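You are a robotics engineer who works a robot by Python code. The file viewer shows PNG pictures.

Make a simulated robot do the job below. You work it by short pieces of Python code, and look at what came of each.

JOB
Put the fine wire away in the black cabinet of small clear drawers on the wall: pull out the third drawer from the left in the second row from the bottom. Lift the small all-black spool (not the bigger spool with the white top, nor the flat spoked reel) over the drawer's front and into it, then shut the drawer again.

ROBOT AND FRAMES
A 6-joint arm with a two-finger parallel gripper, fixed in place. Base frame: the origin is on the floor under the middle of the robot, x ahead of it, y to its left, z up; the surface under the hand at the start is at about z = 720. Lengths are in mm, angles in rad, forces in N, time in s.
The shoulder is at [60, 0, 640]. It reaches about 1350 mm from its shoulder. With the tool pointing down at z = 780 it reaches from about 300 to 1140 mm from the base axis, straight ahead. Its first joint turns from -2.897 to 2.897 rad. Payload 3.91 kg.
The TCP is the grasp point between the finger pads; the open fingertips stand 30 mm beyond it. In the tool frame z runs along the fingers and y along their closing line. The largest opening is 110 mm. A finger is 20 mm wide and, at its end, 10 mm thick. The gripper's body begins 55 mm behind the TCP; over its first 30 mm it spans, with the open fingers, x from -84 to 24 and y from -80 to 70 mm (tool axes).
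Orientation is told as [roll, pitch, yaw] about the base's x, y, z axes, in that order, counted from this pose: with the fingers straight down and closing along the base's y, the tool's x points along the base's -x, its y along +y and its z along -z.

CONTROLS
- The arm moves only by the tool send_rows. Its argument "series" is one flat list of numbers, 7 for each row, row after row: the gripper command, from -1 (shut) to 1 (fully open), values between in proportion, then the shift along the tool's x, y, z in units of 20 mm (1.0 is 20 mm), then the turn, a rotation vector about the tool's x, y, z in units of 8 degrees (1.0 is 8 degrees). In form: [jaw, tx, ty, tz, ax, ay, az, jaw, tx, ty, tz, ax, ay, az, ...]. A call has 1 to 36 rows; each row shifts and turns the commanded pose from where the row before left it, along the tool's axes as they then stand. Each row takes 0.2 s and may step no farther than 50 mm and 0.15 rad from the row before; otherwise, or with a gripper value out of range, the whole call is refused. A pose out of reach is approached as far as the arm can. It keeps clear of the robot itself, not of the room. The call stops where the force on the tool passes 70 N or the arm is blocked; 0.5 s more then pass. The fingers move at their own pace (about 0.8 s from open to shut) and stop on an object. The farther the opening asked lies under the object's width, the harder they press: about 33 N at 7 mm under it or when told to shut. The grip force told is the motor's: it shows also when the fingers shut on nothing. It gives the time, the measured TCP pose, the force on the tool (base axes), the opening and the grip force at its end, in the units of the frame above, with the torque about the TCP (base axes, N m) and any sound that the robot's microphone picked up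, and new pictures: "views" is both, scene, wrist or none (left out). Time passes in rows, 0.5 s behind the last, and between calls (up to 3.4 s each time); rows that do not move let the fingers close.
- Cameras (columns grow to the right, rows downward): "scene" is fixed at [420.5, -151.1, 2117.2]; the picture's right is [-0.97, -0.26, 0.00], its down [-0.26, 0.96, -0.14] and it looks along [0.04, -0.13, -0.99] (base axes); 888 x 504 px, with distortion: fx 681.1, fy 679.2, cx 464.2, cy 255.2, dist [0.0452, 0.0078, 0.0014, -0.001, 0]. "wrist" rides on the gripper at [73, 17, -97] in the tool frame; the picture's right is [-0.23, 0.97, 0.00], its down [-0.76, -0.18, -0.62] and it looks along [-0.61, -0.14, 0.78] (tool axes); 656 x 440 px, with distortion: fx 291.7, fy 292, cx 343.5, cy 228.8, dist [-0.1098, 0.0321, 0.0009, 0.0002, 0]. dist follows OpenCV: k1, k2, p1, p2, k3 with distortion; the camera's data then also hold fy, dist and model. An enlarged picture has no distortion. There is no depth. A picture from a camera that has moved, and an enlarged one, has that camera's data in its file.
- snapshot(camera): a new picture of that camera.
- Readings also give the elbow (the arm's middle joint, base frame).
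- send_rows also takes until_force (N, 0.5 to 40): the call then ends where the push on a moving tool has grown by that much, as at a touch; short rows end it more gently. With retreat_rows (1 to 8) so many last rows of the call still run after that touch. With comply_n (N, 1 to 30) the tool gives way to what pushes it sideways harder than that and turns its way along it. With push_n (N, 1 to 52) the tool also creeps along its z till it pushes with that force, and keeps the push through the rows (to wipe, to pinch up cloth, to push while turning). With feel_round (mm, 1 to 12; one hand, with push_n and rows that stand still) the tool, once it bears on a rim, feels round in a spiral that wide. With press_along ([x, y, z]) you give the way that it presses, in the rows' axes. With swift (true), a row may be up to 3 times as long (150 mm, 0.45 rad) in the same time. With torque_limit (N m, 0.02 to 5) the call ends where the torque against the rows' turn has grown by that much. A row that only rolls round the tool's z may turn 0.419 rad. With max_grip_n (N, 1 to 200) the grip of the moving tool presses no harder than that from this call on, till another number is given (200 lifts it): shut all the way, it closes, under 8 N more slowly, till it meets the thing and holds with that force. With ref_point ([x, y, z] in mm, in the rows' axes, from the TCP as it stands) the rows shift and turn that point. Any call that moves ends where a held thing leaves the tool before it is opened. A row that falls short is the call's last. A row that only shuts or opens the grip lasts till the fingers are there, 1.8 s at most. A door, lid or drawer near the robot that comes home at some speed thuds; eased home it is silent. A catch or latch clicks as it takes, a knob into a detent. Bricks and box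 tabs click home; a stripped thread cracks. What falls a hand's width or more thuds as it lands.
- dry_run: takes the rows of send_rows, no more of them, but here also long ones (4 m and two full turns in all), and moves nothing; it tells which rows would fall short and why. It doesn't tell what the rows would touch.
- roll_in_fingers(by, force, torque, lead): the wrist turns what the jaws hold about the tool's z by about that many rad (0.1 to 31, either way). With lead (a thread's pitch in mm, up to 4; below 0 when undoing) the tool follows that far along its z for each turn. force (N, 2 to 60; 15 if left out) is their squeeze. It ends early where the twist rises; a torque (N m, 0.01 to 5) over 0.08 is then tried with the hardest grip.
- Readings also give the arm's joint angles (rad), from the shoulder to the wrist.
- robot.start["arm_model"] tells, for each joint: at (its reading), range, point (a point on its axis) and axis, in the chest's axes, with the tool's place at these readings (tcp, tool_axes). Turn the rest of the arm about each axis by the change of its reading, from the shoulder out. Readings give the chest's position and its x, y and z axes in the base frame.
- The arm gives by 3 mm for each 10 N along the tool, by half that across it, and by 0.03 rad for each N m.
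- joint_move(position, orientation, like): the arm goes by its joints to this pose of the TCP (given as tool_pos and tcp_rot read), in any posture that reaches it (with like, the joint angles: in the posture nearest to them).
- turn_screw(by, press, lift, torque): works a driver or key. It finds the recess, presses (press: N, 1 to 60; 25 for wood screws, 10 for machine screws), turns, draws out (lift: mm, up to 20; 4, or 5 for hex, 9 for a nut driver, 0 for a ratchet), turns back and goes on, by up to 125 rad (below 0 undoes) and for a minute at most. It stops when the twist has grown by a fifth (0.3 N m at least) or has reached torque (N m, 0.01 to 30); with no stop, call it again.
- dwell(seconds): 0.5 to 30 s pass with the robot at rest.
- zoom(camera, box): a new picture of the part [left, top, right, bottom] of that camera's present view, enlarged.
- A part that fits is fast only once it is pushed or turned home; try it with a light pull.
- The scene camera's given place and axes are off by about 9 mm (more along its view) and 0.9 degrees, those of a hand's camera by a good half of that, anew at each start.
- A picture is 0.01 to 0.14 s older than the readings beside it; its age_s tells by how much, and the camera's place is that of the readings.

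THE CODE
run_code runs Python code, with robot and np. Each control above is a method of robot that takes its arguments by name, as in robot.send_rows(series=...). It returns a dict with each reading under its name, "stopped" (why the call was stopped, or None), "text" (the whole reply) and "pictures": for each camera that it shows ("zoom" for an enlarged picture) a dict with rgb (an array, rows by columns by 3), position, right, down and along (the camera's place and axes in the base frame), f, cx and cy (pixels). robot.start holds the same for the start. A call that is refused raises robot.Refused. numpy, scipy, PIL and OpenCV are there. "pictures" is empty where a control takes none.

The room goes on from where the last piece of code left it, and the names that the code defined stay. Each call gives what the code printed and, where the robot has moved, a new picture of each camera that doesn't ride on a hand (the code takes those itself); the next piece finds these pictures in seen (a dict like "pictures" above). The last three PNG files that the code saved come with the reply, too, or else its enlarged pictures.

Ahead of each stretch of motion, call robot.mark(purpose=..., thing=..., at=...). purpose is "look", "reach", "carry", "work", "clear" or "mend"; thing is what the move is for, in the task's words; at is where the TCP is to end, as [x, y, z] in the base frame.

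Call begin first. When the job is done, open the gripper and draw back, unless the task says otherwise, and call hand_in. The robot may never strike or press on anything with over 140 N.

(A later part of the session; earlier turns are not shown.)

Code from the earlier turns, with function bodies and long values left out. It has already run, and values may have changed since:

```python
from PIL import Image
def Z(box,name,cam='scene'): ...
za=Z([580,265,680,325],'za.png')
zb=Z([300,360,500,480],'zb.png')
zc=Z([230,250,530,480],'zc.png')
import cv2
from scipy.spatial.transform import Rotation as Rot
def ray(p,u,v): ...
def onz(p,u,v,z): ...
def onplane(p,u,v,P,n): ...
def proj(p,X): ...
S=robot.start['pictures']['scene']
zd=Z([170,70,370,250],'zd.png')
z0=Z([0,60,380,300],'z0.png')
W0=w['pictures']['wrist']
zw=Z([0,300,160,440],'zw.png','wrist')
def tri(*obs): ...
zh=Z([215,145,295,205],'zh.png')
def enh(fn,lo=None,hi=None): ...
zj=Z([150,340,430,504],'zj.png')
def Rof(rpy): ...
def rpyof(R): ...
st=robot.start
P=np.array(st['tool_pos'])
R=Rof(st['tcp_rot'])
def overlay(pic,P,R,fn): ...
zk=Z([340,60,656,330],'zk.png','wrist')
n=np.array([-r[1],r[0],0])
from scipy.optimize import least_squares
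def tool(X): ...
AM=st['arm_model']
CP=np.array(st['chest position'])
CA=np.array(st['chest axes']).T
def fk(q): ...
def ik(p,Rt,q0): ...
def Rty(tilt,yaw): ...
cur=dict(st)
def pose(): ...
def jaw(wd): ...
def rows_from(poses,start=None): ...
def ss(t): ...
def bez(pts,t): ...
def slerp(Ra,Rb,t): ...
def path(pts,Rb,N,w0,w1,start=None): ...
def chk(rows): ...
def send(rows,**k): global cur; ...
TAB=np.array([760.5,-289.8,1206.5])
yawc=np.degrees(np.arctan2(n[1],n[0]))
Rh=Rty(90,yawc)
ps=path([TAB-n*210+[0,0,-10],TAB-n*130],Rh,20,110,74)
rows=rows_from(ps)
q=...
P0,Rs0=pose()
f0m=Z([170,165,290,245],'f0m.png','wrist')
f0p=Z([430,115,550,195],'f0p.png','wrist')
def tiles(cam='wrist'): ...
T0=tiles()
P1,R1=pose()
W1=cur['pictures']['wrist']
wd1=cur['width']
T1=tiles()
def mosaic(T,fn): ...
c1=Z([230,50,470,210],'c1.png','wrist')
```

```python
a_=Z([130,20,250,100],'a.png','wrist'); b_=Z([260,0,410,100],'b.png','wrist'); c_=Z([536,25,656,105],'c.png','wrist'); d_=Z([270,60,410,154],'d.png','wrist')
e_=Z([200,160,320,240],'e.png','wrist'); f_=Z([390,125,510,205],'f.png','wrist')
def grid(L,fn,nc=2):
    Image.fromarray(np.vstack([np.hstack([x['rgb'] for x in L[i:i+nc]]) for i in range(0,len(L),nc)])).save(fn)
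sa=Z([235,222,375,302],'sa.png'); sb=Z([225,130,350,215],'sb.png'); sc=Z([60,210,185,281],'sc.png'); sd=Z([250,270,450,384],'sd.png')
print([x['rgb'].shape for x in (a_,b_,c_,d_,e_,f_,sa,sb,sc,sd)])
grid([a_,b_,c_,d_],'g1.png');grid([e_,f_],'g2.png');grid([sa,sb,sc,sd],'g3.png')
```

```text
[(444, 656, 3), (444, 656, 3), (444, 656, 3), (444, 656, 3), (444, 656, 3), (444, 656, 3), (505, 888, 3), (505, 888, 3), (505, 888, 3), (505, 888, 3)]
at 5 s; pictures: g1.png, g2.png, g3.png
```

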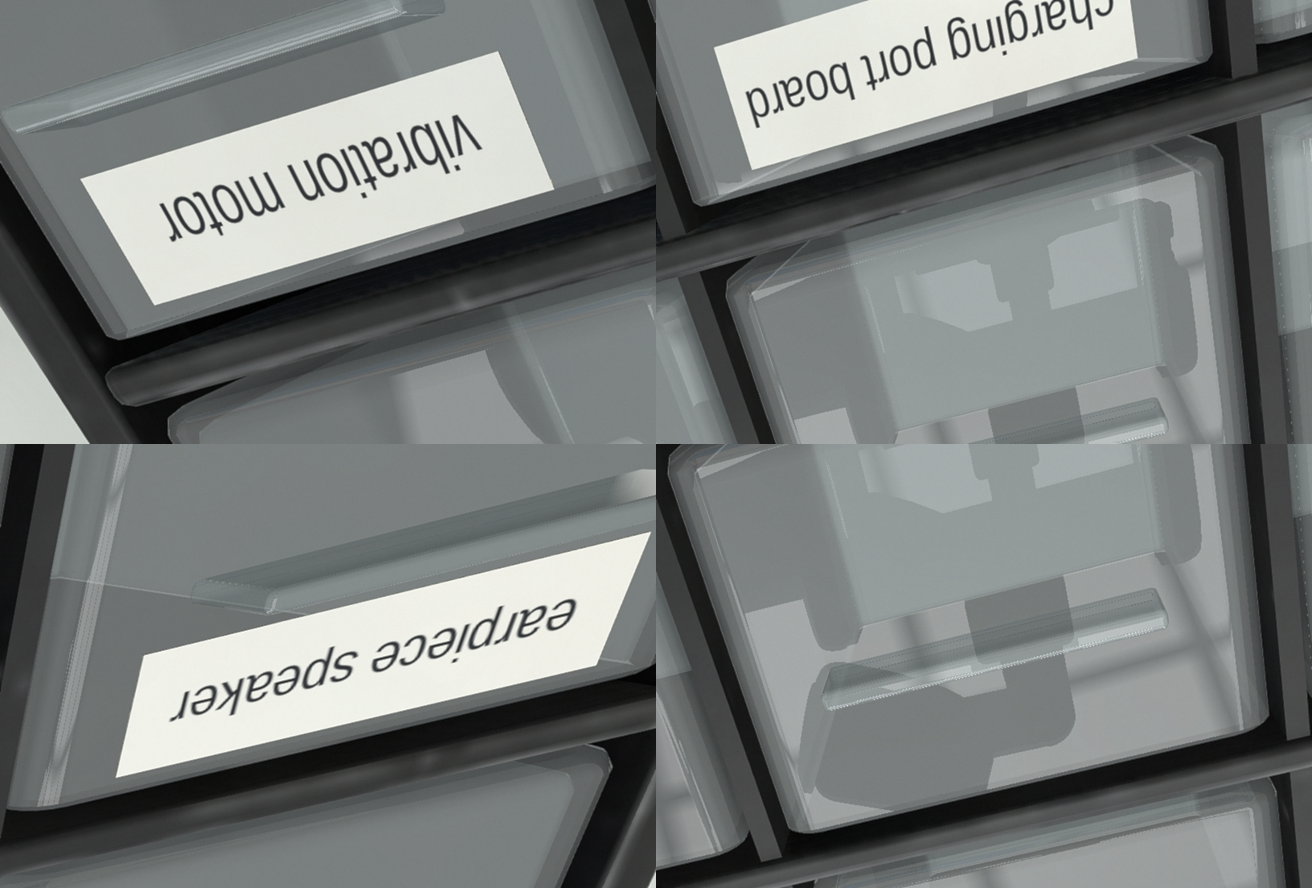

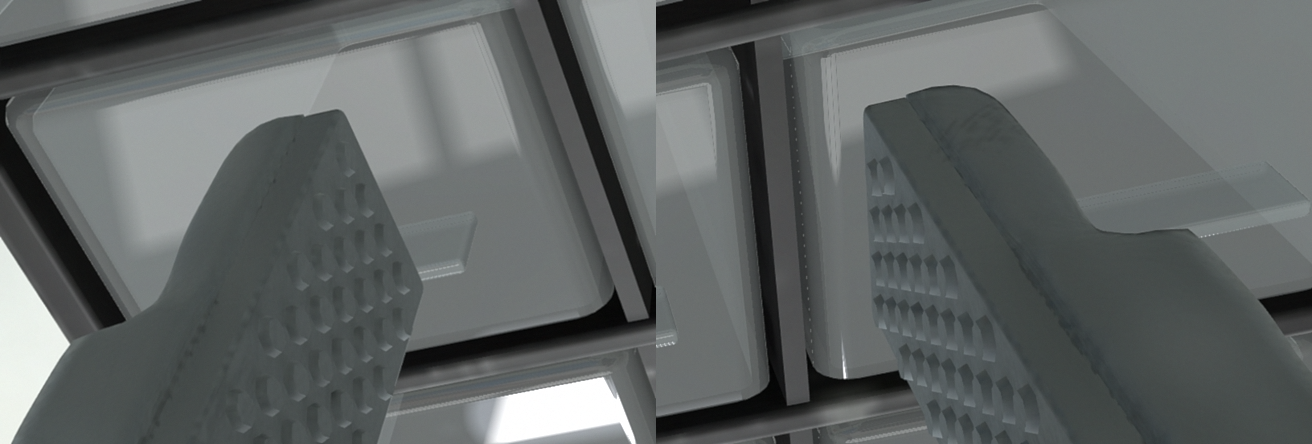

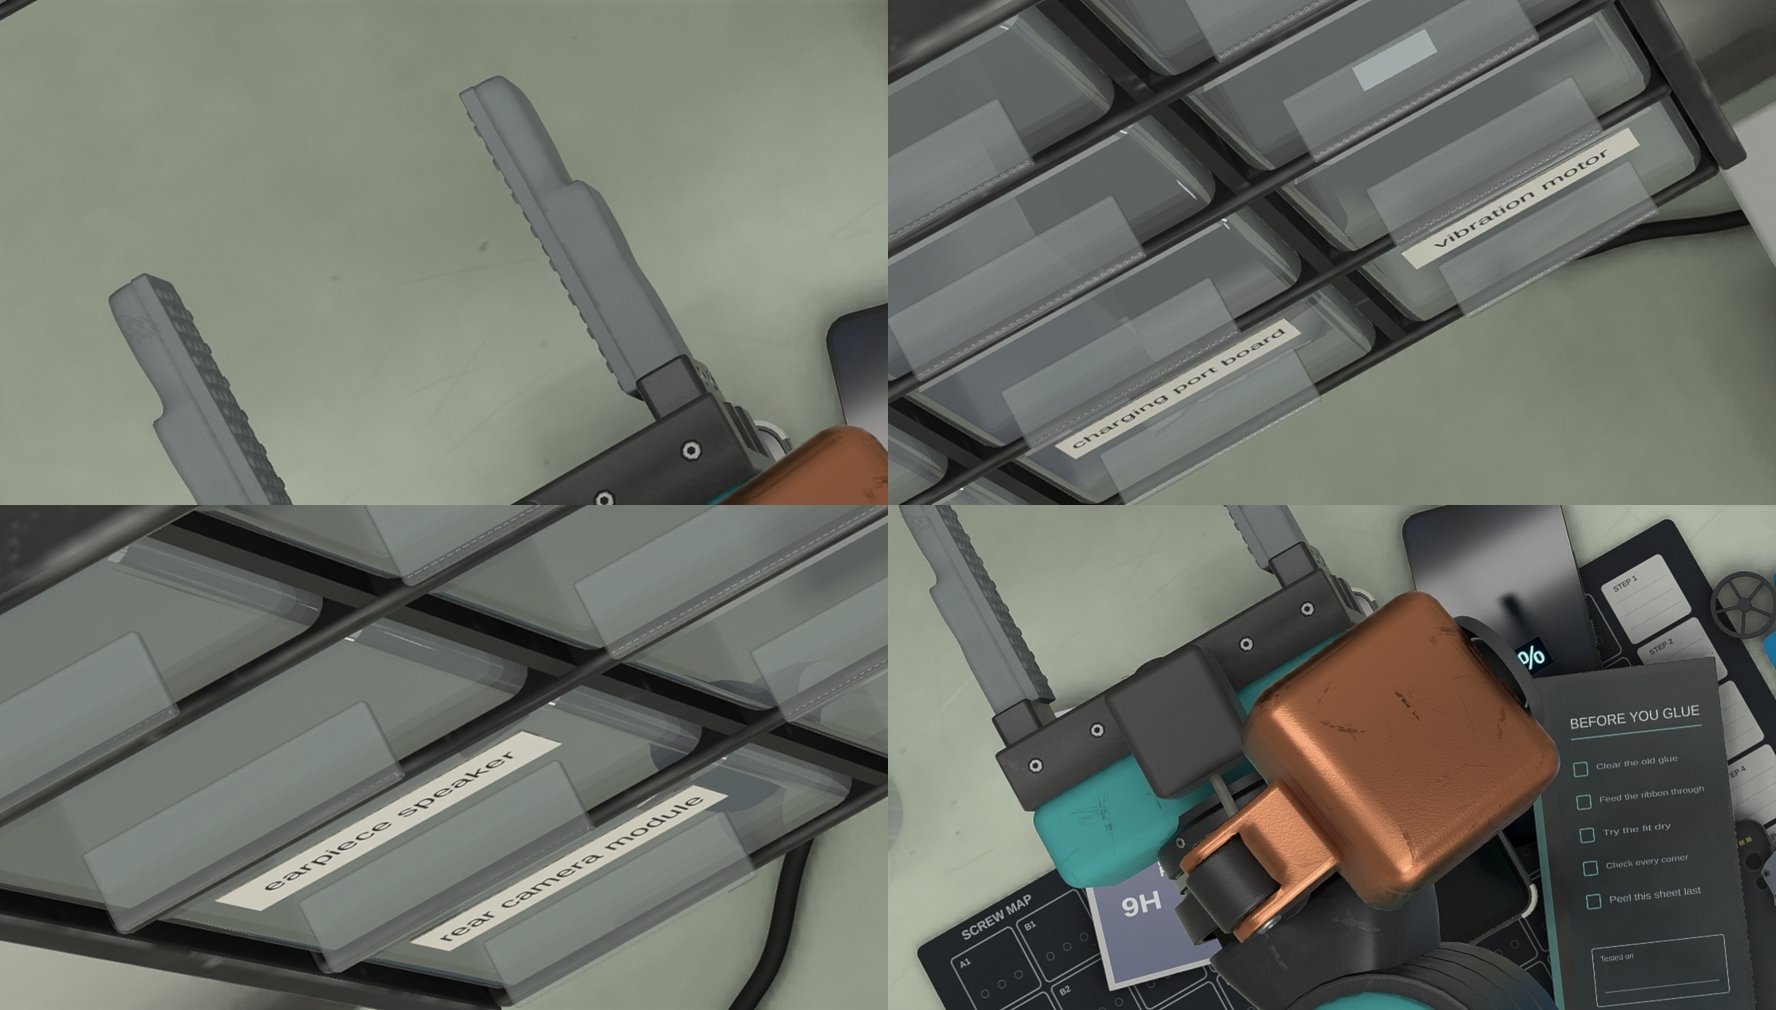

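```python
def tag(L,P_,R_):
    for p in L: p['tool']=(P_.copy(),R_.copy())
tag([W0,zw,zk,f0m,f0p]+T0,P0,Rs0); tag([W1,c1,a_,b_,c_,d_,e_,f_]+T1,P1,R1)
def corr(p,x):
    q=dict(p);M=np.array([p['right'],p['down'],p['along']],float).T
    dx=x[0:6] if 'tool' in p else x[6:12]
    q['position']=np.array(p['position'])+M@dx[:3]
    M=M@Rot.from_rotvec(dx[3:]).as_matrix();q['right'],q['down'],q['along']=M.T
    return q
FO=[(f0m,P0,Rs0,110,1,-1,320,125),(f0m,P0,Rs0,110,-1,-1,414,296),(f0p,P0,Rs0,110,1,1,213,121),(f0p,P0,Rs0,110,-1,1,203,323),
    (e_,P1,R1,wd1,1,-1,342,108),(e_,P1,R1,wd1,-1,-1,423,290),(f_,P1,R1,wd1,1,1,208,105),(f_,P1,R1,wd1,-1,1,217,320),
    (sa,P1,R1,wd1,-1,1,145,272),(sa,P1,R1,wd1,1,1,172,283),(sa,P1,R1,wd1,-1,-1,458,94)]
PT={'vTL':[(sb,513,254),(a_,554,189)],'vBL':[(sb,528,270),(a_,498,51)],'vTR':[(sb,740,128),(a_,155,305)],'vBR':[(sb,752,145),(a_,80,179)],
 'cTL':[(sb,167,446),(b_,482,58)],'cTR':[(sb,397,319),(b_,96,170)],'cBR':[(sb,413,333),(b_,58,47)],
 'eTL':[(sc,214,396),(c_,597,221)],'eBL':[(sc,261,406),(c_,651,88)],'eTR':[(sc,523,226),(c_,116,333)],'eBR':[(sc,562,239),(c_,144,211)],
 'g1':[(zc,236,148),(T0[0],576,360)],'g3':[(zc,355,262),(T0[0],597,201)],'sol':[(zb,229,207),(T0[4],8,123)],'mat':[(zc,171,266),(T0[4],42,359)],
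 'reel':[(zc,584,94),(T0[0],250,30)],'psu':[(zd,799,461),(T0[0],122,266)]}
def bundle(verbose=True):
    names=list(PT);X0=np.concatenate([tri(*PT[k])[0] for k in names])
    def res(x,show=False):
        out=[x[0:3]/[3,3,6],x[3:6]/0.008,x[6:9]/[7,7,14],x[9:12]/0.014,(x[12:15]-[10,30,.5])/[1,.7,.7]]
        for p,P_,R_,wd,sx,sy,u,v in FO:
            e=(proj(corr(p,x),P_+R_@[sx*x[12],sy*(wd/2+x[14]),x[13]])-[u,v])/p['f']/(0.002 if 'tool' in p else 0.0006);out.append(e)
            if show: print('f',e)
        for i,k in enumerate(names):
            X=x[15+3*i:18+3*i];es=[]
            for p,u,v in PT[k]:
                e=(proj(corr(p,x),X)-[u,v])/p['f']/(0.002 if 'tool' in p else 0.0005);out.append(e);es.append(e)
            if show: print(k,X,np.concatenate(es))
        return np.concatenate(out)
    s=least_squares(res,np.r_[np.zeros(12),10,30,.5,X0],x_scale='jac')
    if verbose: res(s.x,True)
    print(s.x[:15],s.cost)
    return s.x[:15],{k:s.x[15+3*i:18+3*i] for i,k in enumerate(names)}
xc,XP=bundle()
L=np.array([XP[k] for k in XP if k[0] in 'vce']);c0=L.mean(0);nn=np.linalg.svd(L-c0)[2][2];nn*=np.sign(nn@n);print(nn,np.degrees(np.arctan2(nn[1],nn[0])),(L-c0)@nn)
A=onplane(corr(zh,xc),246,429,c0,nn);B=onplane(corr(zh,xc),541,267,c0,nn);print(A,B,(A+B)/2,np.linalg.norm(A-B))
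for uv in [(168,266),(512,184)]: print(onplane(corr(d_,xc),*uv,c0-15*nn,nn))
for uv in [(133,386),(612,282)]: print('drawer top',onplane(corr(d_,xc),*uv,c0,nn))
for uv in [(75,272),(562,140)]: print('drawer bottom',onplane(corr(b_,xc),*uv,c0,nn))
```

```text
f [-1.135 -0.688]
f [-0.443 -0.232]
f [ 0.296 -1.445]
f [0.445 1.073]
f [0.688 1.256]
f [1.433 0.518]
f [-0.912  1.411]
f [-0.37  -1.632]
f [-0.264 -0.069]
f [-0.123 -0.036]
f [ 0.219 -0.195]
vTL [ 719.597 -344.046 1145.635] [ 0.196 -0.034  0.147 -0.034]
vBL [ 719.696 -344.148 1129.266] [ 0.278 -0.045  0.193 -0.047]
vTR [ 673.496 -390.161 1145.453] [ 0.319  0.018  0.22  -0.083]
vBR [ 673.518 -390.536 1129.025] [ 0.404  0.027  0.259 -0.101]
cTL [ 789.255 -274.253 1145.95 ] [-0.508  0.344 -0.448  0.006]
cTR [ 743.124 -320.345 1145.778] [-0.3    0.096 -0.236  0.038]
cBR [ 743.524 -320.686 1129.305] [-0.155  0.048 -0.113  0.019]
eTL [ 927.918 -134.901 1220.66 ] [ 0.046 -0.156  0.102  0.046]
eBL [ 927.681 -134.963 1204.336] [ 0.002 -0.006  0.004  0.002]
eTR [ 881.846 -180.865 1220.347] [-0.005  0.011 -0.009 -0.003]
eBR [ 882.019 -180.892 1204.106] [ 0.038 -0.079  0.062  0.019]
g1 [ 789.652 -123.493  722.933] [-0.269  0.059 -0.287 -0.31 ]
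g3 [650.268 -51.356 729.797] [0.199 0.044 0.075 0.221]
sol [606.571  17.169 753.909] [0.425 0.227 0.005 0.466]
mat [817.022  -2.879 719.615] [-0.08   0.052 -0.136 -0.079]
reel [ 486.969 -256.888  723.459] [-0.601 -0.433  0.102 -0.645]
psu [ 591.297 -329.672  871.24 ] [0.188 0.065 0.036 0.178]
[ -1.193   3.47   10.548   0.001   0.003   0.005   8.083  -4.309 -18.325  -0.002  -0.002   0.004   9.941  30.053   1.321] 14.477781329474304
[ 0.707 -0.707  0.009] -44.97926208359779 [-0.037 -0.035 -0.052  0.088 -0.094 -0.147  0.237  0.126 -0.137  0.023  0.027]
[ 785.598 -277.422 1197.743] [ 746.205 -316.85  1197.164] [ 765.902 -297.136 1197.454] 55.73760354800195
[ 735.315 -306.517 1197.94 ]
[ 775.132 -266.665 1198.445]
drawer top [ 734.668 -328.11  1220.831]
drawer top [ 796.759 -265.955 1222.397]
drawer bottom [ 736.814 -326.71  1158.791]
drawer bottom [ 797.214 -266.258 1159.514]
at 5 s; pictures: none, as the robot has not moved
```

```python
n=np.array([1,-1,0])/np.sqrt(2); r=np.array([-1,-1,0])/np.sqrt(2); UP=np.array([0,0,1.])
TAB=np.array([765.9,-297.1,1196.0]); Rh=Rty(90,-45)
ps=path([TAB-n*90,TAB-n*52],Rh,6,74,74)
rows=rows_from(ps);chk(rows)
send(rows,views='wrist')
P2,R2=pose();W2=cur['pictures']['wrist'];wd2=cur['width']
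Image.fromarray(W2['rgb']).save('w2.png')
a2=Z([230,90,470,250],'a2.png','wrist')
s2=Z([200,140,360,231],'s2.png')
T2=tiles();tag([W2,a2]+T2,P2,R2)
print(ps[-1][0],Rot.from_matrix(R2.T@Rh).as_rotvec())
for s_ in (-1,1):
    print(proj(corr(a2,xc),TAB+s_*28*r+1.5*UP),proj(corr(a2,xc),TAB+s_*28*r-15*n+1.5*UP))
    print('finger scene',proj(corr(s2,xc),P2+R2@[-xc[12],s_*(wd2/2+xc[14]),xc[13]]))
```

```text
rows 6 max step 21.926567059319396 max turn 0.0009253436917334858
time: 6.9
tool_pos: [731.0, -258.9, 1196.0]
tcp_rot: [-0.664, -1.567, -0.118]
contact_force: [-0.6, -0.2, -1.0]
moment: [0.02, 0.02, 0.0]
width: 74.7
finger_force: 0.1
joint angles: [0.216, -0.101, 0.0, 1.822, -1.801, 0.581, 1.845]
elbow: [44.9, 3.1, 1233.9]
joints allow a turn about the tool's z of: [1.047, -4.887]
chest position: [61.0, -0.5, 639.7]
chest axes: [[1.0, 0.0, -0.0026], [0.0, 1.0, 0.0005], [0.0026, -0.0005, 1.0]]
[ 729.13 -260.33 1196.  ] [ 0.003 -0.003  0.002]
[448.752 173.702] [461.331 207.314]
finger scene [429.053 251.518]
[177.49  233.705] [167.51  270.425]
finger scene [157.73  403.567]
at 7 s; pictures: scene, w2.png, a2.png, s2.png
```

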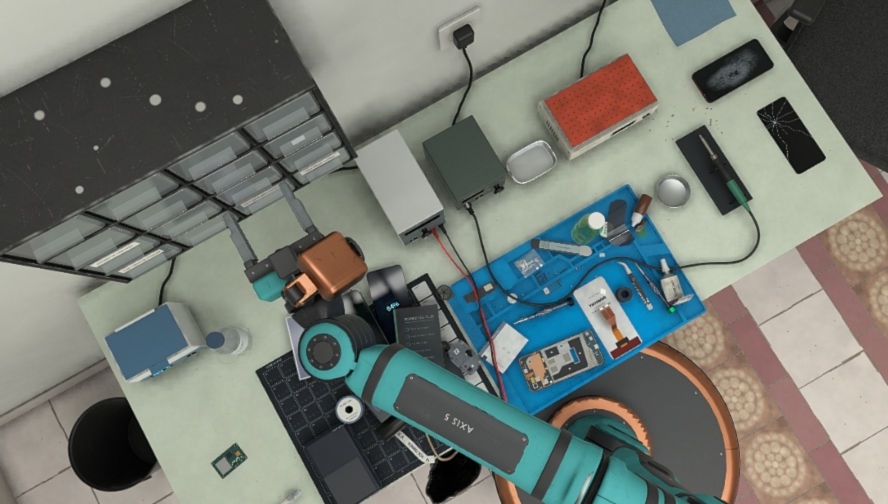

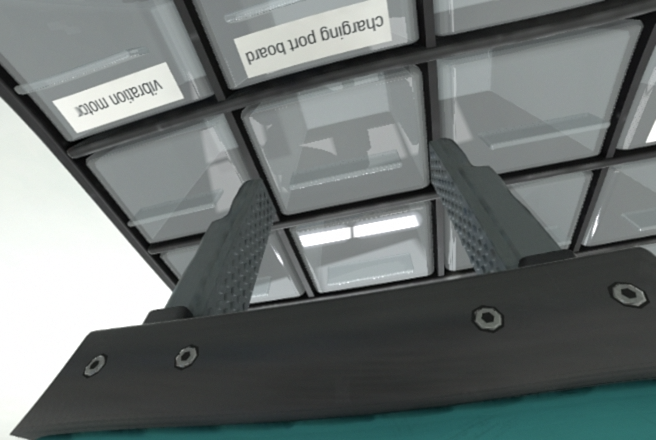

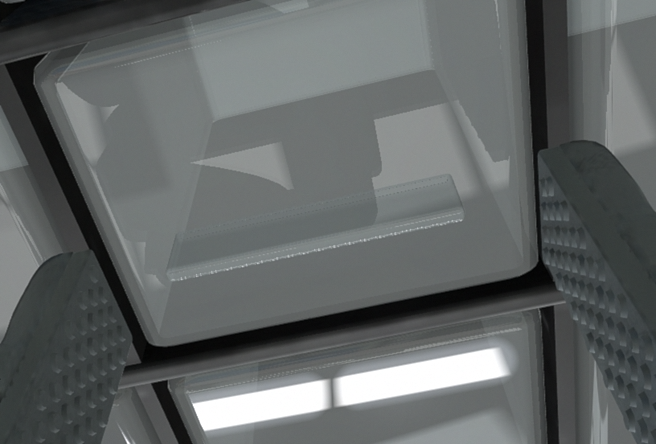

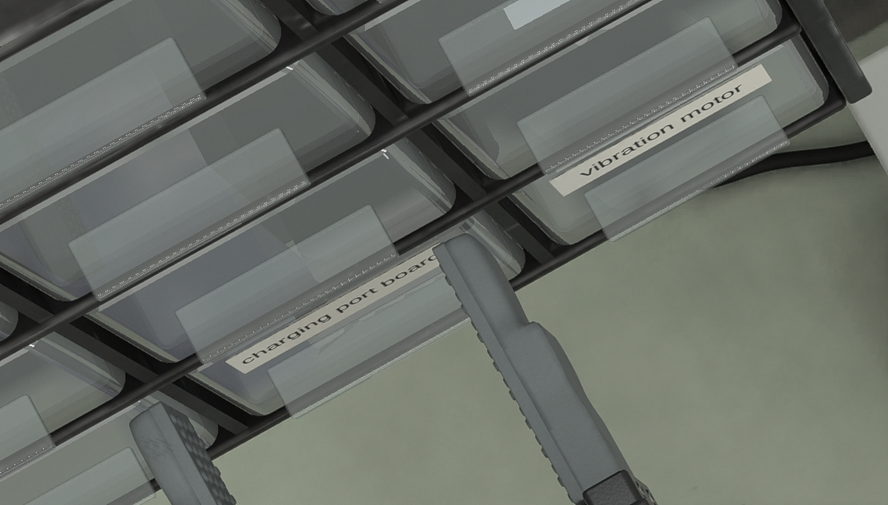

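```python
g_=Z([40,50,190,150],'a.png','wrist'); h_=Z([225,0,405,120],'b.png','wrist'); tag([g_,h_],P2,R2)
grid([g_,h_],'g1.png')
def quad(p,thr=190):
    m=(p['rgb'].min(2)>thr).astype(np.uint8)
    c=max(cv2.findContours(m,cv2.RETR_EXTERNAL,cv2.CHAIN_APPROX_NONE)[0],key=cv2.contourArea)
    return cv2.approxPolyDP(c,5,True)[:,0]
print(quad(g_),quad(h_))
for k in ('vTL','vBL','vTR','vBR','cTL','cTR','cBR'):
    p=g_ if k[0]=='v' else h_; pr=proj(corr(p,xc),XP[k]);Q=quad(p);u=Q[np.argmin(np.linalg.norm(Q-pr,axis=1))];print(k,pr,u)
    PT[k].append((p,float(u[0]),float(u[1])))
FO+=[(s2,P2,R2,wd2,-1,-1,431,247),(s2,P2,R2,wd2,-1,1,159,401)]
xc,XP=bundle(False)
L=np.array([XP[k] for k in XP if k[0] in 'vce']);c0=L.mean(0);nn=np.linalg.svd(L-c0)[2][2];nn*=np.sign(nn@n);print(nn)
A=onplane(corr(zh,xc),246,429,c0,nn);B=onplane(corr(zh,xc),541,267,c0,nn);print((A+B)/2,np.linalg.norm(A-B))
A2=onplane(corr(a2,xc),451,174,c0,nn);B2=onplane(corr(a2,xc),175,236,c0,nn);print((A2+B2)/2,np.linalg.norm(A2-B2))
print('tab in tool',R2.T@((A+B)/2-P2),R2.T@((A2+B2)/2-P2))
```

```text
[[621 228]
 [538  76]
 [ 54 219]
 [166 352]] [[582  64]]
vTL [621.697 216.122] [621 228]
vBL [537.676  61.352] [538  76]
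vTR [167.661 340.618] [166 352]
vBR [ 53.903 205.24 ] [ 54 219]
cTL [589.828 149.912] [582  64]
cTR [105.222 282.878] [582  64]
cBR [ 48.845 136.57 ] [582  64]
[ -35.052   11.779   41.734    0.112    0.267    0.05    31.591 -202.693  115.146   -0.195   -0.077   -0.15     7.931   28.561   -5.773] 18420.46667409002
[ 0.751 -0.614 -0.245]
[ 766.047 -274.536 1189.28 ] 52.298063842949766
[ 756.08  -288.265 1193.123] 43.65425635143411
tab in tool [ 6.581 13.619 35.904] [ 2.77  -3.154 38.497]
at 7 s; pictures: a.png, b.png, g1.png
```

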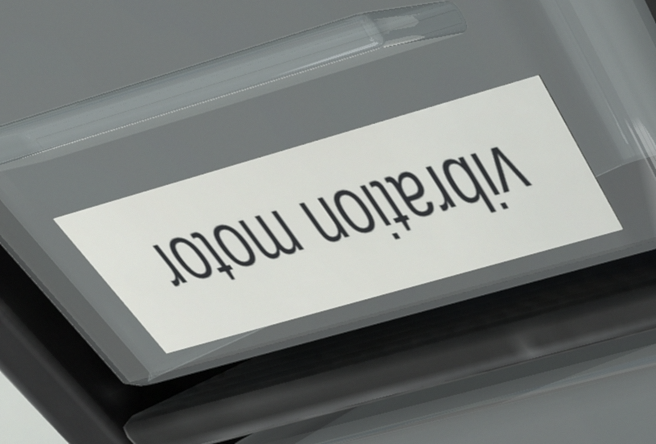

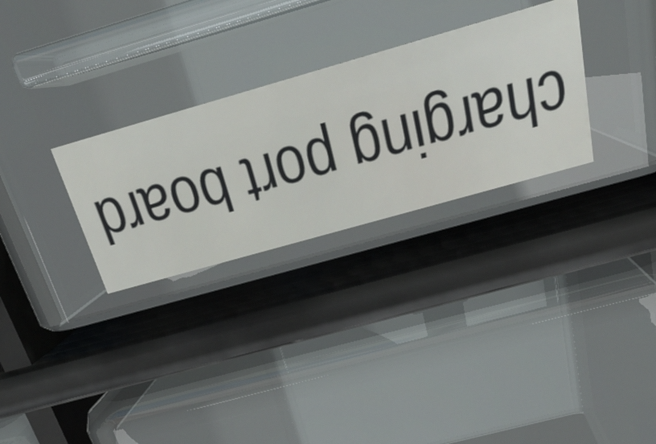

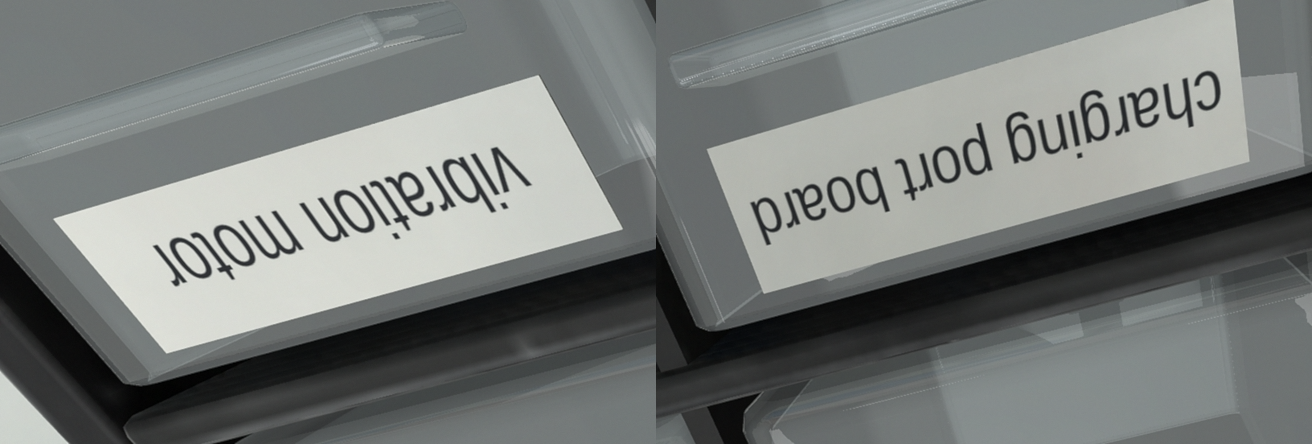

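```python
PT['cTL'][-1]=(h_,594,161);PT['cTR'][-1]=(h_,107,294);PT['cBR'][-1]=(h_,51,150)
xc,XP=bundle(True)
L=np.array([XP[k] for k in XP if k[0] in 'vce']);c0=L.mean(0);nn=np.linalg.svd(L-c0)[2][2];nn*=np.sign(nn@n);print(nn)
A=onplane(corr(zh,xc),246,429,c0,nn);B=onplane(corr(zh,xc),541,267,c0,nn);print((A+B)/2,np.linalg.norm(A-B))
A2=onplane(corr(a2,xc),451,174,c0,nn);B2=onplane(corr(a2,xc),175,236,c0,nn);print((A2+B2)/2,np.linalg.norm(A2-B2))
print('tab in tool',R2.T@((A+B)/2-P2),R2.T@((A2+B2)/2-P2))
for W_ in (W0,W1,W2):
    P_,R_=W_['tool'];print(R_.T@(W_['position']-P_),R_.T@W_['along'])
```

```text
f [-1.654 -0.359]
f [-0.554 -0.197]
f [ 0.716 -1.507]
f [0.588 0.942]
f [0.563 1.422]
f [1.605 0.426]
f [-1.13   1.464]
f [-0.683 -1.712]
f [-0.    -0.226]
f [ 0.408 -0.232]
f [ 0.329 -0.657]
f [-1.317  0.549]
f [-0.794  0.021]
vTL [ 719.125 -342.42  1147.115] [ 0.559  0.009 -0.115 -0.057  0.337 -0.041]
vBL [ 719.283 -342.413 1131.091] [ 0.57   0.019  0.168  0.324  0.127 -0.29 ]
vTR [ 673.494 -387.882 1146.863] [ 0.353  0.147 -0.216 -0.078  0.287 -0.025]
vBR [ 673.67  -388.18  1130.794] [ 0.234  0.049  0.206  0.274 -0.046 -0.228]
cTL [ 788.404 -273.487 1147.616] [-0.252  0.221  0.289 -0.005 -0.344 -0.002]
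cTR [ 742.546 -319.014 1147.381] [-0.064  0.046 -0.01   0.178 -0.032 -0.117]
cBR [ 742.951 -319.278 1131.217] [ 0.14   0.005  0.224  0.501 -0.089 -0.343]
eTL [ 926.121 -135.604 1221.915] [-0.008  0.026 -0.017 -0.008]
eBL [ 925.978 -135.728 1205.729] [ 0.021 -0.072  0.044  0.02 ]
eTR [ 880.241 -181.165 1221.517] [-0.06   0.124 -0.103 -0.032]
eBR [ 880.492 -181.238 1205.411] [ 0.079 -0.163  0.128  0.04 ]
g1 [ 791.535 -122.561  728.676] [-0.44   0.1   -0.475 -0.506]
g3 [653.67  -50.923 733.577] [0.063 0.013 0.025 0.069]
sol [610.272  17.07  756.847] [0.399 0.196 0.022 0.429]
mat [818.676  -3.077 726.068] [-0.157  0.102 -0.266 -0.154]
reel [ 491.654 -254.736  725.1  ] [-0.815 -0.573  0.126 -0.864]
psu [ 593.795 -327.384  872.777] [0.563 0.188 0.112 0.528]
[-1.267  1.786 11.217 -0.01   0.003  0.006 11.333 -5.465 -8.866 -0.004 -0.008  0.005  9.91  30.088  1.034] 19.90047398686372
[ 0.705 -0.709  0.009]
[ 764.997 -296.181 1198.646] 55.24652427688747
[ 765.019 -296.174 1197.465] 56.25884097449144
tab in tool [-2.791 -2.5   50.385] [-1.61  -2.476 50.399]
[ 72.609  16.4   -95.445] [-0.606 -0.142  0.783]
[ 73.977  16.205 -96.53 ] [-0.607 -0.141  0.782]
[ 73.154  15.421 -96.958] [-0.608 -0.141  0.781]
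at 7 s; pictures: none, as the robot has not moved
```

```python
TAB=np.array([765.3,-296.0,1197.2])
pg=P2+R2@np.array([-1.2,-1.8,18.0])
robot.mark(purpose='reach',thing='tab of the third drawer from the left in the second row from the bottom',at=[float(x) for x in pg])
ps=path([pg-n*8,pg],Rh,5,74,74)+[(pg,Rh,74),(pg,Rh,0)]
rows=rows_from(ps);chk(rows)
send(rows,views='wrist',max_grip_n=22)
P3,R3=pose();W3=cur['pictures']['wrist']
a3=Z([230,100,470,260],'a3.png','wrist')
s3=Z([200,140,360,231],'s3.png')
```

```text
rows 7 max step 5.366342039043014 max turn 0.001508136636930771
time: 9.5
tool_pos: [741.2, -274.1, 1197.8]
tcp_rot: [2.573, -1.568, 2.923]
contact_force: [3.5, 2.8, 2.0]
mean force: [0.52, 0.99, 0.38]
moment: [0.01, -0.07, -0.06]
width: 55.5
finger_force: 19.5
joint angles: [0.236, -0.075, 0.0, 1.796, -1.815, 0.571, 1.859]
elbow: [61.4, 0.9, 1234.2]
joints allow a turn about the tool's z of: [1.047, -4.887]
chest position: [61.6, 0.6, 639.2]
chest axes: [[1.0, 0.0002, -0.0028], [-0.0002, 1.0, 0.0002], [0.0028, -0.0002, 1.0]]
at 9 s; pictures: scene, a3.png, s3.png
```

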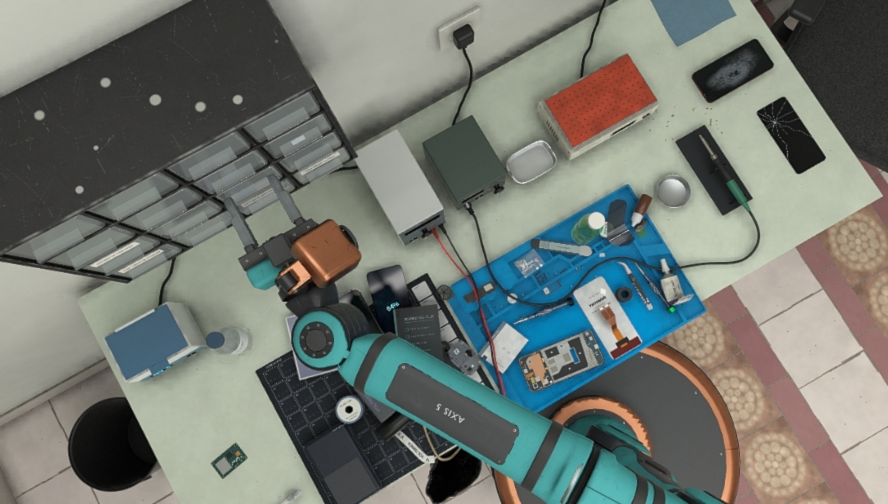

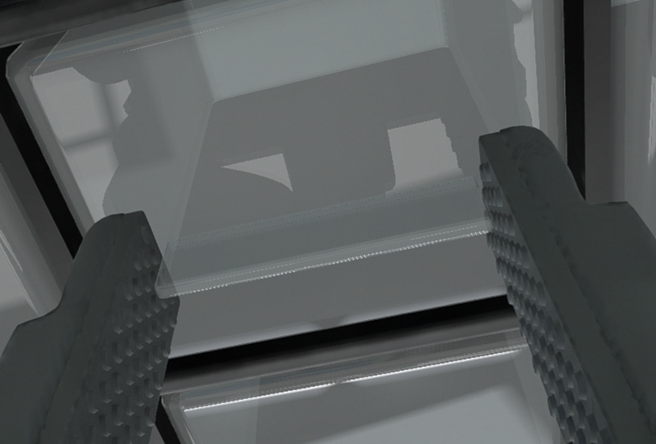

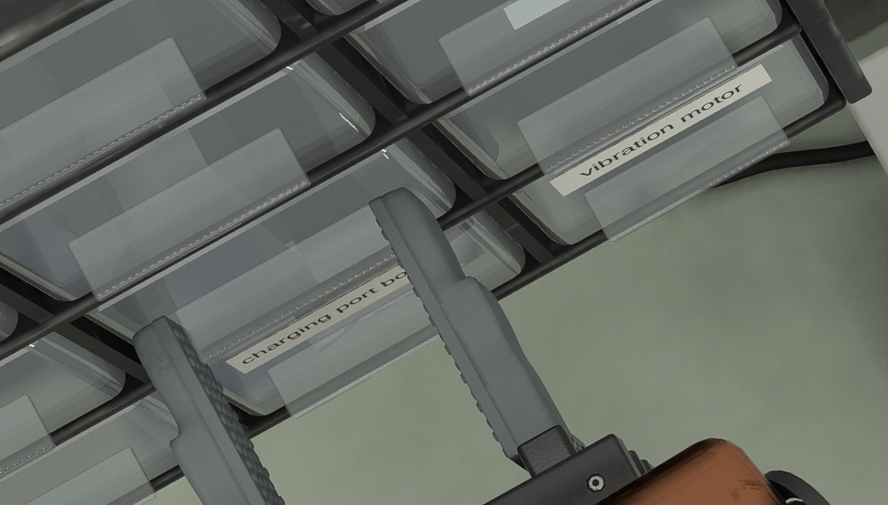

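```python
def intool(p,P_,R_):
    q=corr(p,xc);q['position']=R_.T@(q['position']-P_)
    for k in ('right','down','along'): q[k]=R_.T@q[k]
    return q
s3b=Z([210,190,410,304],'s3b.png')
V=[intool(zj,P0,Rs0),intool(sd,P1,R1),intool(s3b,P3,R3)]
print('lens',tri((V[0],275,88),(V[1],609,157)),'hinge',tri((V[0],152,289),(V[1],382,420)))
G=np.stack(np.meshgrid(np.arange(-160,-20,2.),np.arange(-110,50,2.),np.arange(-200,-30,2.),indexing='ij'),-1).reshape(-1,3)
keep=np.ones(len(G),bool)
for v in V:
    im=v['rgb'].astype(int);m=((im[...,0]>im[...,1]*1.25)&(im[...,1]>im[...,2]*1.15)&(im[...,0]>35)).astype(np.uint8)
    m=cv2.morphologyEx(m,cv2.MORPH_CLOSE,np.ones((9,9)))
    c=max(cv2.findContours(m,cv2.RETR_EXTERNAL,cv2.CHAIN_APPROX_NONE)[0],key=cv2.contourArea)
    m=np.zeros_like(m);cv2.fillPoly(m,[c],1);m=cv2.dilate(m,np.ones((5,5)))
    X=G-v['position'];u=(X@v['right']/(X@v['along'])*v['f']+v['cx']).astype(int);w_=(X@v['down']/(X@v['along'])*v['f']+v['cy']).astype(int)
    ok=(u>=0)&(u<m.shape[1])&(w_>=0)&(w_<m.shape[0]);k2=np.zeros(len(G),bool);k2[ok]=m[w_[ok],u[ok]]>0;keep&=k2
OB=G[keep];print(OB.min(0),OB.max(0))
for z_ in range(-160,-30,10):
    s_=OB[OB[:,2]==z_]
    if len(s_):print(z_,s_.min(0),s_.max(0))
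for th in (15,20,25,30,35,40):
    t=np.radians(th);out=(30-OB[:,2])*np.sin(t)+OB[:,0]*np.cos(t);h=(30-OB[:,2])*np.cos(t)-OB[:,0]*np.sin(t)
    i=out.argmin();print(th,out[i],h[i],OB[i])
for uv in [(105,250),(432,64),(145,306),(330,145),(218,200)]: print(onplane(V[1],*uv,[-20,0,0],np.array([1,0,0.])))
Wt=intool(W1,P1,R1)
for uv in [(92,333),(643,247),(12,434)]: print(onplane(Wt,*uv,[0,0,-55],np.array([0,0,1.])),onplane(Wt,*uv,[24,0,-55],np.array([1,0,0.])))
```

```text
lens (array([ -71.221,  -88.27 , -113.471]), [2.33, 2.33]) hinge (array([ -84.828,   -1.67 , -146.161]), [0.64, 0.64])
[-126.  -92. -158.] [-36.  10. -82.]
-150 [-108.  -90. -150.] [ -46.  -26. -150.]
-140 [-112.  -92. -140.] [ -38.    6. -140.]
-130 [-116.  -90. -130.] [ -40.   -8. -130.]
-120 [-120.  -88. -120.] [ -44.   10. -120.]
-110 [-122.  -88. -110.] [ -46.  -20. -110.]
-100 [-126.  -86. -100.] [ -50.  -22. -100.]
-90 [-102.  -82.  -90.] [-52. -28. -90.]
15 -88.06017824909492 158.1815571004965 [-126.  -40. -100.]
20 -73.93865158668754 165.25457876120234 [-126.  -40. -100.]
25 -59.25440714032696 171.06991329409263 [-126.  -40. -100.]
30 -44.11920087683929 175.58330249197704 [-126.  -40. -100.]
35 -28.64822085477698 178.76039673780073 [-126.  -40. -100.]
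40 -12.959210573741132 180.5770164259711 [-126.  -40. -100.]
[-20.     56.678 -55.246]
[-20.    -54.612 -56.004]
[-20.     54.214 -75.904]
[-20.    -16.409 -61.807]
[-20.     20.432 -59.251]
[ 22.669 -57.303 -55.   ] [ 24.    -55.147 -56.038]
[ 22.86   57.147 -55.   ] [ 24.     55.985 -55.893]
[ -36.014 -154.708  -55.   ] [ 24.    -56.093 -74.908]
at 9 s; pictures: s3b.png
```

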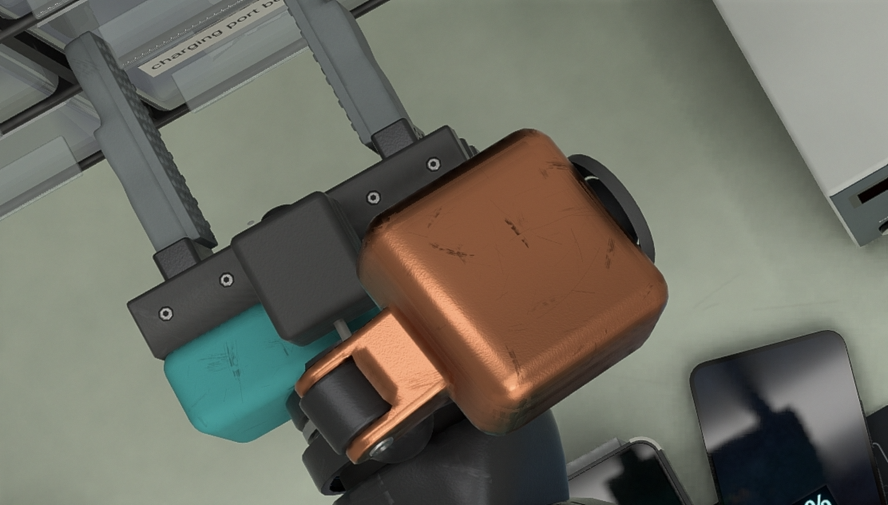

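```python
def cab(X): X=np.array(X)-TAB; return np.array([X@r,-(X@n),X[2]+TAB[2]])   # right, out, z
def uncab(a,o,z): return np.array([*(TAB+a*r-o*n)[:2],z])
for uv in [(213,121),(433,69)]:
    print(cab(onz(corr(a2,xc),*uv,1223)))
for uv in [(150,346),(536,268),(35,75)]:
    print(cab(onplane(corr(a2,xc),*uv,TAB,n)))
print(cab(tri((corr(a2,xc),213,121),(corr(d_,xc),206,183))[0]),cab(tri((corr(a2,xc),433,69),(corr(d_,xc),503,108))[0]))
TR=onplane(corr(z0,xc),647,55,TAB,n);print(cab(TR),cab(onz(corr(S,xc),100,49,TR[2])))
```

```text
[  41.476 -140.73  1223.   ]
[ -40.059 -139.607 1223.   ]
[  43.297    0.    1222.518]
[ -42.884    0.    1222.491]
[  41.891    0.    1161.726]
[  42.081 -144.476 1224.293] [ -39.833 -143.303 1224.328]
[ 152.475   -0.    1372.852] [ -41.47  -162.641 1372.852]
at 9 s; pictures: none, as the robot has not moved
```

```python
P3,R3=pose()
pe=P3-n*105
robot.mark(purpose='work',thing='third drawer from the left in the second row from the bottom',at=[float(x) for x in pe])
ds=np.cumsum([2,4]+[5]*18+[4,3,2]);print(ds[-1])
ps=[(P3-n*d,Rh,0) for d in ds]
rows=rows_from(ps,(P3,Rh));chk(rows)
send(rows,views='wrist',until_force=12)
P4,R4=pose();W4=cur['pictures']['wrist'];tag([W4],P4,R4);print(cab(P4)-cab(P3))
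Image.fromarray(W4['rgb']).save('w4.png')
s4=Z([180,150,400,275],'s4.png')
```

```text
105
rows 23 max step 5.00000000000004 max turn 0.0
time: 14.5
tool_pos: [669.8, -199.2, 1198.5]
tcp_rot: [2.745, -1.568, 2.748]
contact_force: [2.8, 2.1, 2.1]
moment: [-0.06, 0.02, -0.52]
width: 55.5
finger_force: 19.8
joint angles: [0.115, -0.22, 0.0, 1.93, -1.751, 0.688, 1.801]
elbow: [-24.3, 11.8, 1230.5]
joints allow a turn about the tool's z of: [1.222, -4.712]
chest position: [61.1, 0.7, 639.3]
chest axes: [[1.0, -0.0001, -0.0021], [0.0001, 1.0, 0.0], [0.0021, 0.0, 1.0]]
[ -2.475 103.45    0.7  ]
at 15 s; pictures: scene, w4.png, s4.png
```

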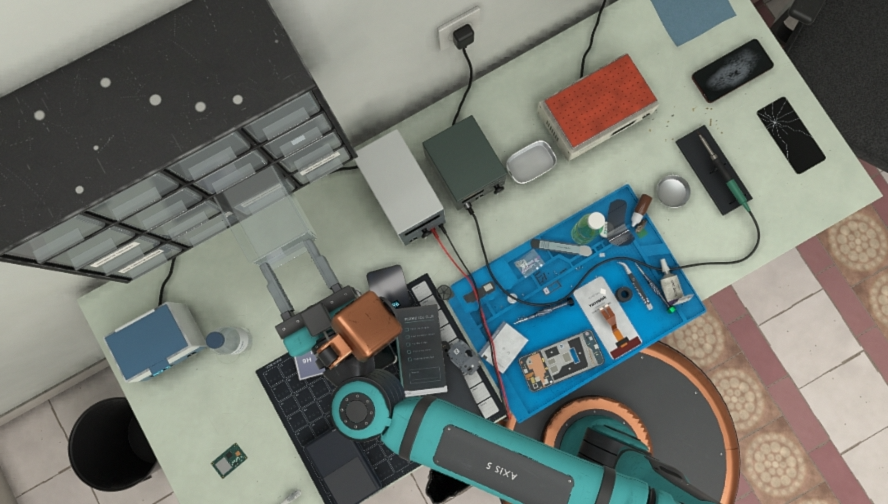

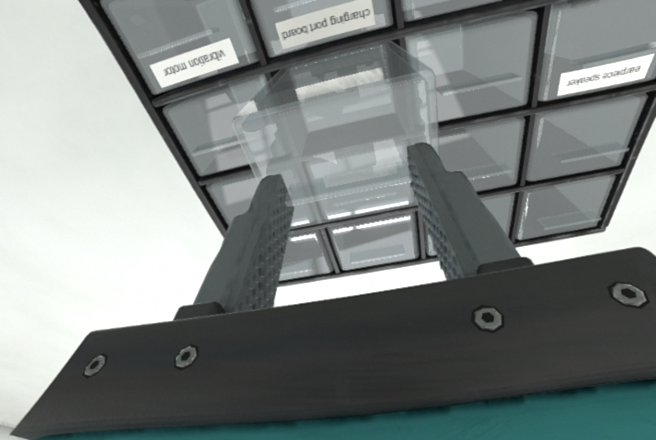

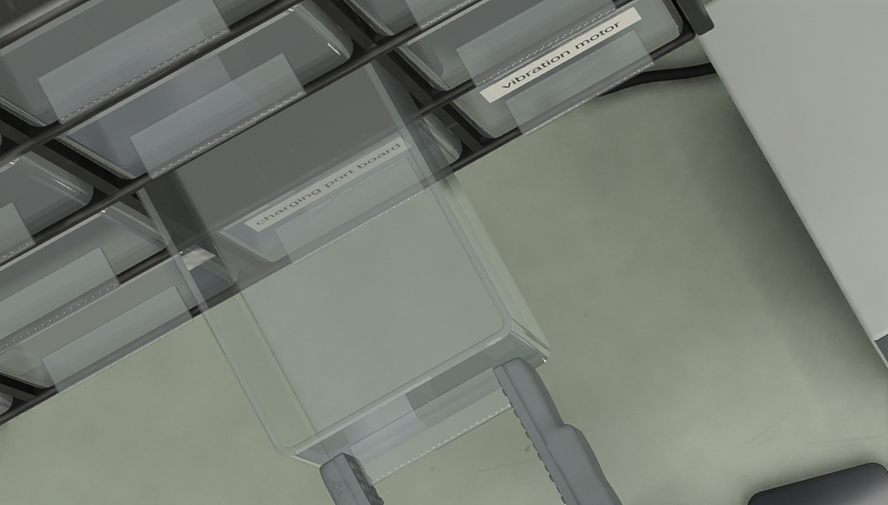

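```python
s4c=corr(s4,xc)
for uv in [(281,456),(508,318)]: print('rim',cab(onz(s4c,*uv,1223.5)))
for z_ in (722,726,730): print('spool bottom',onz(corr(za,xc),380,252,z_),'top',onz(corr(za,xc),403.5,244,z_+25))
SP=onz(corr(za,xc),380,252,726)
TH=38
def tcp_for(spool_bottom,Rg,s=6,hT=11):
    z=Rg[:,2];h=np.array([z[0],z[1],0]);h/=np.linalg.norm(h)
    return spool_bottom+h*s+UP*hT-30*z
q4=np.array(cur['joint angles'])
for yaw in (-135,-145,-150,-155,-160):
    Rg=Rty(TH,yaw);pg=tcp_for(SP,Rg)
    print(yaw,ik(pg,Rg,np.array([1,-.3,0,2.5,-.6,.9,1.7])),ik(pg+UP*40,Rg,np.array([1,-.3,0,2.5,-.6,.9,1.7]))[3],ik(pg+UP*50-30*Rg[:,2],Rg,np.array([1,-.3,0,2.5,-.6,.9,1.7]))[3])
for nm,uv in dict(tw1=(428,78),tw2=(585,338),lcd1=(215,102),lcd2=(463,504)).items(): print(nm,onz(corr(za,xc),*uv,728)-SP)
Rp=Rty(TH,-45);print('place',ik(tcp_for(uncab(0,51,1164),Rp),Rp,q4))
a4=Z([215,20,465,190],'a4.png','wrist');tag([a4],P4,R4)
```

```text
rim [ -43.739  102.794 1223.5  ]
rim [  43.739   99.892 1223.5  ]
spool bottom [ 136.169 -343.575  722.   ] top [ 136.021 -343.603  747.   ]
spool bottom [ 136.951 -343.047  726.   ] top [ 136.817 -343.065  751.   ]
spool bottom [ 137.733 -342.519  730.   ] top [ 137.614 -342.527  755.   ]
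-135 [ 0.954 -0.361  0.     2.568 -0.814  0.987  1.887] 2.514427320160033 2.469390730102392
-145 [ 0.948 -0.311 -0.     2.534 -0.773  1.079  2.018] 2.4823437550347878 2.4345497926178092
-150 [ 0.95  -0.287 -0.     2.517 -0.749  1.12   2.079] 2.4657167107537665 2.416488677254544
-155 [ 0.954 -0.263  0.     2.499 -0.722  1.159  2.136] 2.4488803213315955 2.3981956474776815
-160 [ 0.962 -0.24  -0.     2.482 -0.694  1.196  2.191] 2.4319644377957395 2.379810944409206
tw1 [ -1.314 -44.431   2.   ]
tw2 [-52.605   7.985   2.   ]
lcd1 [ 47.795 -25.338   2.   ]
lcd2 [-32.928  54.89    2.   ]
place [ 0.278  0.022 -0.     1.395 -0.334  1.147  0.555]
at 15 s; pictures: a4.png
```

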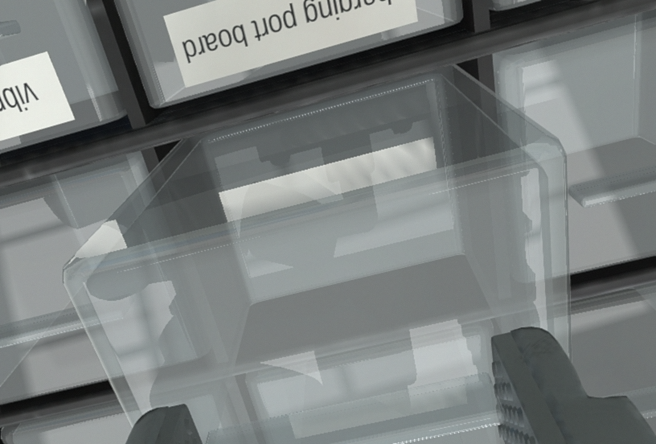

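```python
Rg=Rty(TH,-146);pg=tcp_for(SP,Rg)
pre=pg+UP*35-50*Rg[:,2]
P4,R4=pose()
N=24;ps=[(P4,R4,68)]
for k in range(1,N+1):
    t=ss(k/N);tr=ss((k-2)/(N-2))
    ps.append((bez([P4,P4-n*150,pre-130*Rg[:,2]+UP*90,pre],t),slerp(R4,Rg,tr),68 if k<8 else 58))
q=q4
for p,Rb,_ in ps[::2]:
    q=ik(p,Rb,q);print(p,cab(p+30*Rb[:,2]),q)
rowsA=rows_from(ps);chk(rowsA)
print(robot.dry_run(series=rowsA)['text'])
```

```text
[ 669.8 -199.2 1198.5] [  -0.776  105.977 1198.577] [ 0.116 -0.213  0.     1.924 -1.747  0.686  1.797]
[ 663.289 -193.269 1198.303] [  -0.365  114.775 1198.38 ] [ 0.105 -0.226  0.     1.935 -1.742  0.697  1.791]
[ 642.827 -180.183 1195.746] [   5.979  138.527 1195.353] [ 0.068 -0.254  0.     1.957 -1.69   0.767  1.767]
[ 605.896 -168.89  1186.545] [  27.142  172.96  1184.763] [ 0.013 -0.291  0.     1.986 -1.591  0.914  1.747]
[ 551.551 -167.208 1166.622] [  68.663  213.761 1162.531] [-0.028 -0.34   0.     2.029 -1.478  1.096  1.762]
[ 482.729 -178.823 1133.868] [ 130.226  256.752 1126.639] [-0.027 -0.399  0.     2.091 -1.353  1.266  1.809]
[ 406.412 -202.472 1088.936] [ 205.075  298.068 1078.027] [ 0.041 -0.464  0.     2.167 -1.215  1.381  1.869]
[ 331.923 -233.061 1035.15 ] [ 282.235  334.438 1020.471] [ 0.191 -0.517  0.     2.248 -1.074  1.416  1.914]
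[ 268.178 -263.959  977.791] [350.343 363.556 959.741] [ 0.399 -0.535  0.     2.321 -0.945  1.384  1.927]
[ 221.006 -289.519  923.108] [401.45  384.432 902.442] [ 0.602 -0.508  0.     2.374 -0.84   1.333  1.928]
[ 191.611 -306.844  877.392] [433.274 397.503 854.989] [ 0.748 -0.453  0.     2.407 -0.763  1.295  1.94 ]
[ 177.022 -316.064  846.374] [448.841 404.259 823.029] [ 0.829 -0.401  0.     2.423 -0.712  1.277  1.958]
[ 172.809 -318.86   835.041] [453.249 406.314 811.401] [ 0.854 -0.38   0.     2.428 -0.694  1.271  1.967]
rows 25 max step 48.47717600100877 max turn 0.13060442287864293
every row is in reach
at 15 s; pictures: scene
```

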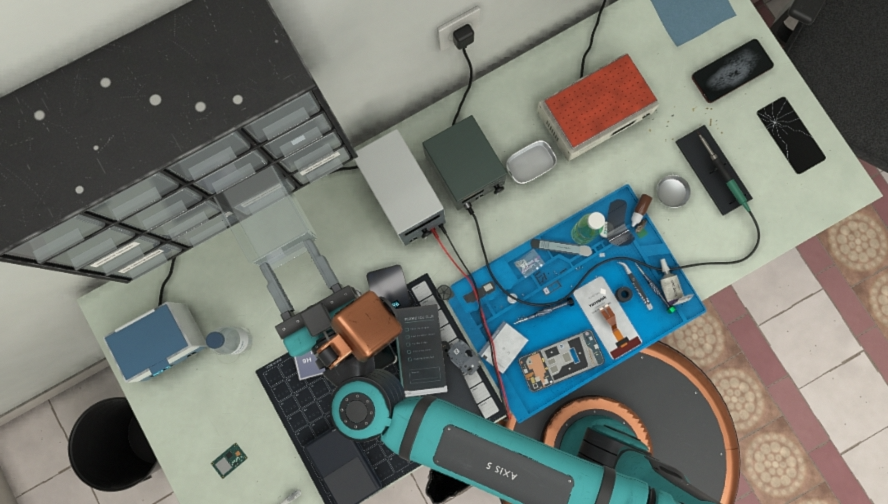

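```python
robot.mark(purpose='clear',thing='tab of the open drawer',at=[float(x) for x in P4])
send([jaw(70),0,0,0,0,0,0])
assert cur['width']>65
ps2=[(p,Rb,70 if wd==68 else wd) for p,Rb,wd in ps[1:]]
robot.mark(purpose='reach',thing='small all-black spool',at=[float(x) for x in pg])
send(rows_from(ps2),views='wrist')
P5,R5=pose();W5=cur['pictures']['wrist'];tag([W5],P5,R5);wd5=cur['width']
Image.fromarray(W5['rgb']).save('w5.png')
u=proj(corr(W5,xc),SP+UP*12);print(u)
a5=Z([int(u[0]-60),max(0,int(u[1]-40)),int(u[0]+60),max(0,int(u[1]-40))+81],'a5.png','wrist');tag([a5],P5,R5)
s5=Z([560,250,720,341],'s5.png')
```

```text
time: 15.5
tool_pos: [668.5, -199.5, 1197.7]
tcp_rot: [2.712, -1.569, 2.78]
contact_force: [-0.3, 0.0, 0.1]
mean force: [0.15, 0.22, 0.32]
moment: [-0.01, 0.02, -0.01]
width: 69.4
finger_force: 0.0
joint angles: [0.117, -0.218, 0.0, 1.929, -1.749, 0.688, 1.799]
elbow: [-24.3, 11.8, 1230.5]
joints allow a turn about the tool's z of: [1.222, -4.712]
chest position: [61.1, 0.5, 639.3]
chest axes: [[1.0, -0.0001, -0.002], [0.0001, 1.0, 0.0002], [0.002, -0.0002, 1.0]]
time: 20.7
tool_pos: [173.5, -322.1, 832.6]
tcp_rot: [0.002, -0.658, -2.545]
contact_force: [0.5, -0.5, -0.5]
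moment: [0.02, -0.01, 0.03]
width: 57.5
finger_force: 0.0
joint angles: [0.86, -0.379, 0.0, 2.428, -0.691, 1.26, 1.962]
elbow: [-56.3, 131.5, 1207.4]
joints allow a turn about the tool's z of: [1.047, -4.887]
chest position: [59.9, -0.7, 639.6]
chest axes: [[1.0, 0.0, -0.001], [0.0, 1.0, 0.0002], [0.001, -0.0002, 1.0]]
[329.068  87.415]
at 21 s; pictures: scene, w5.png, a5.png, s5.png
```

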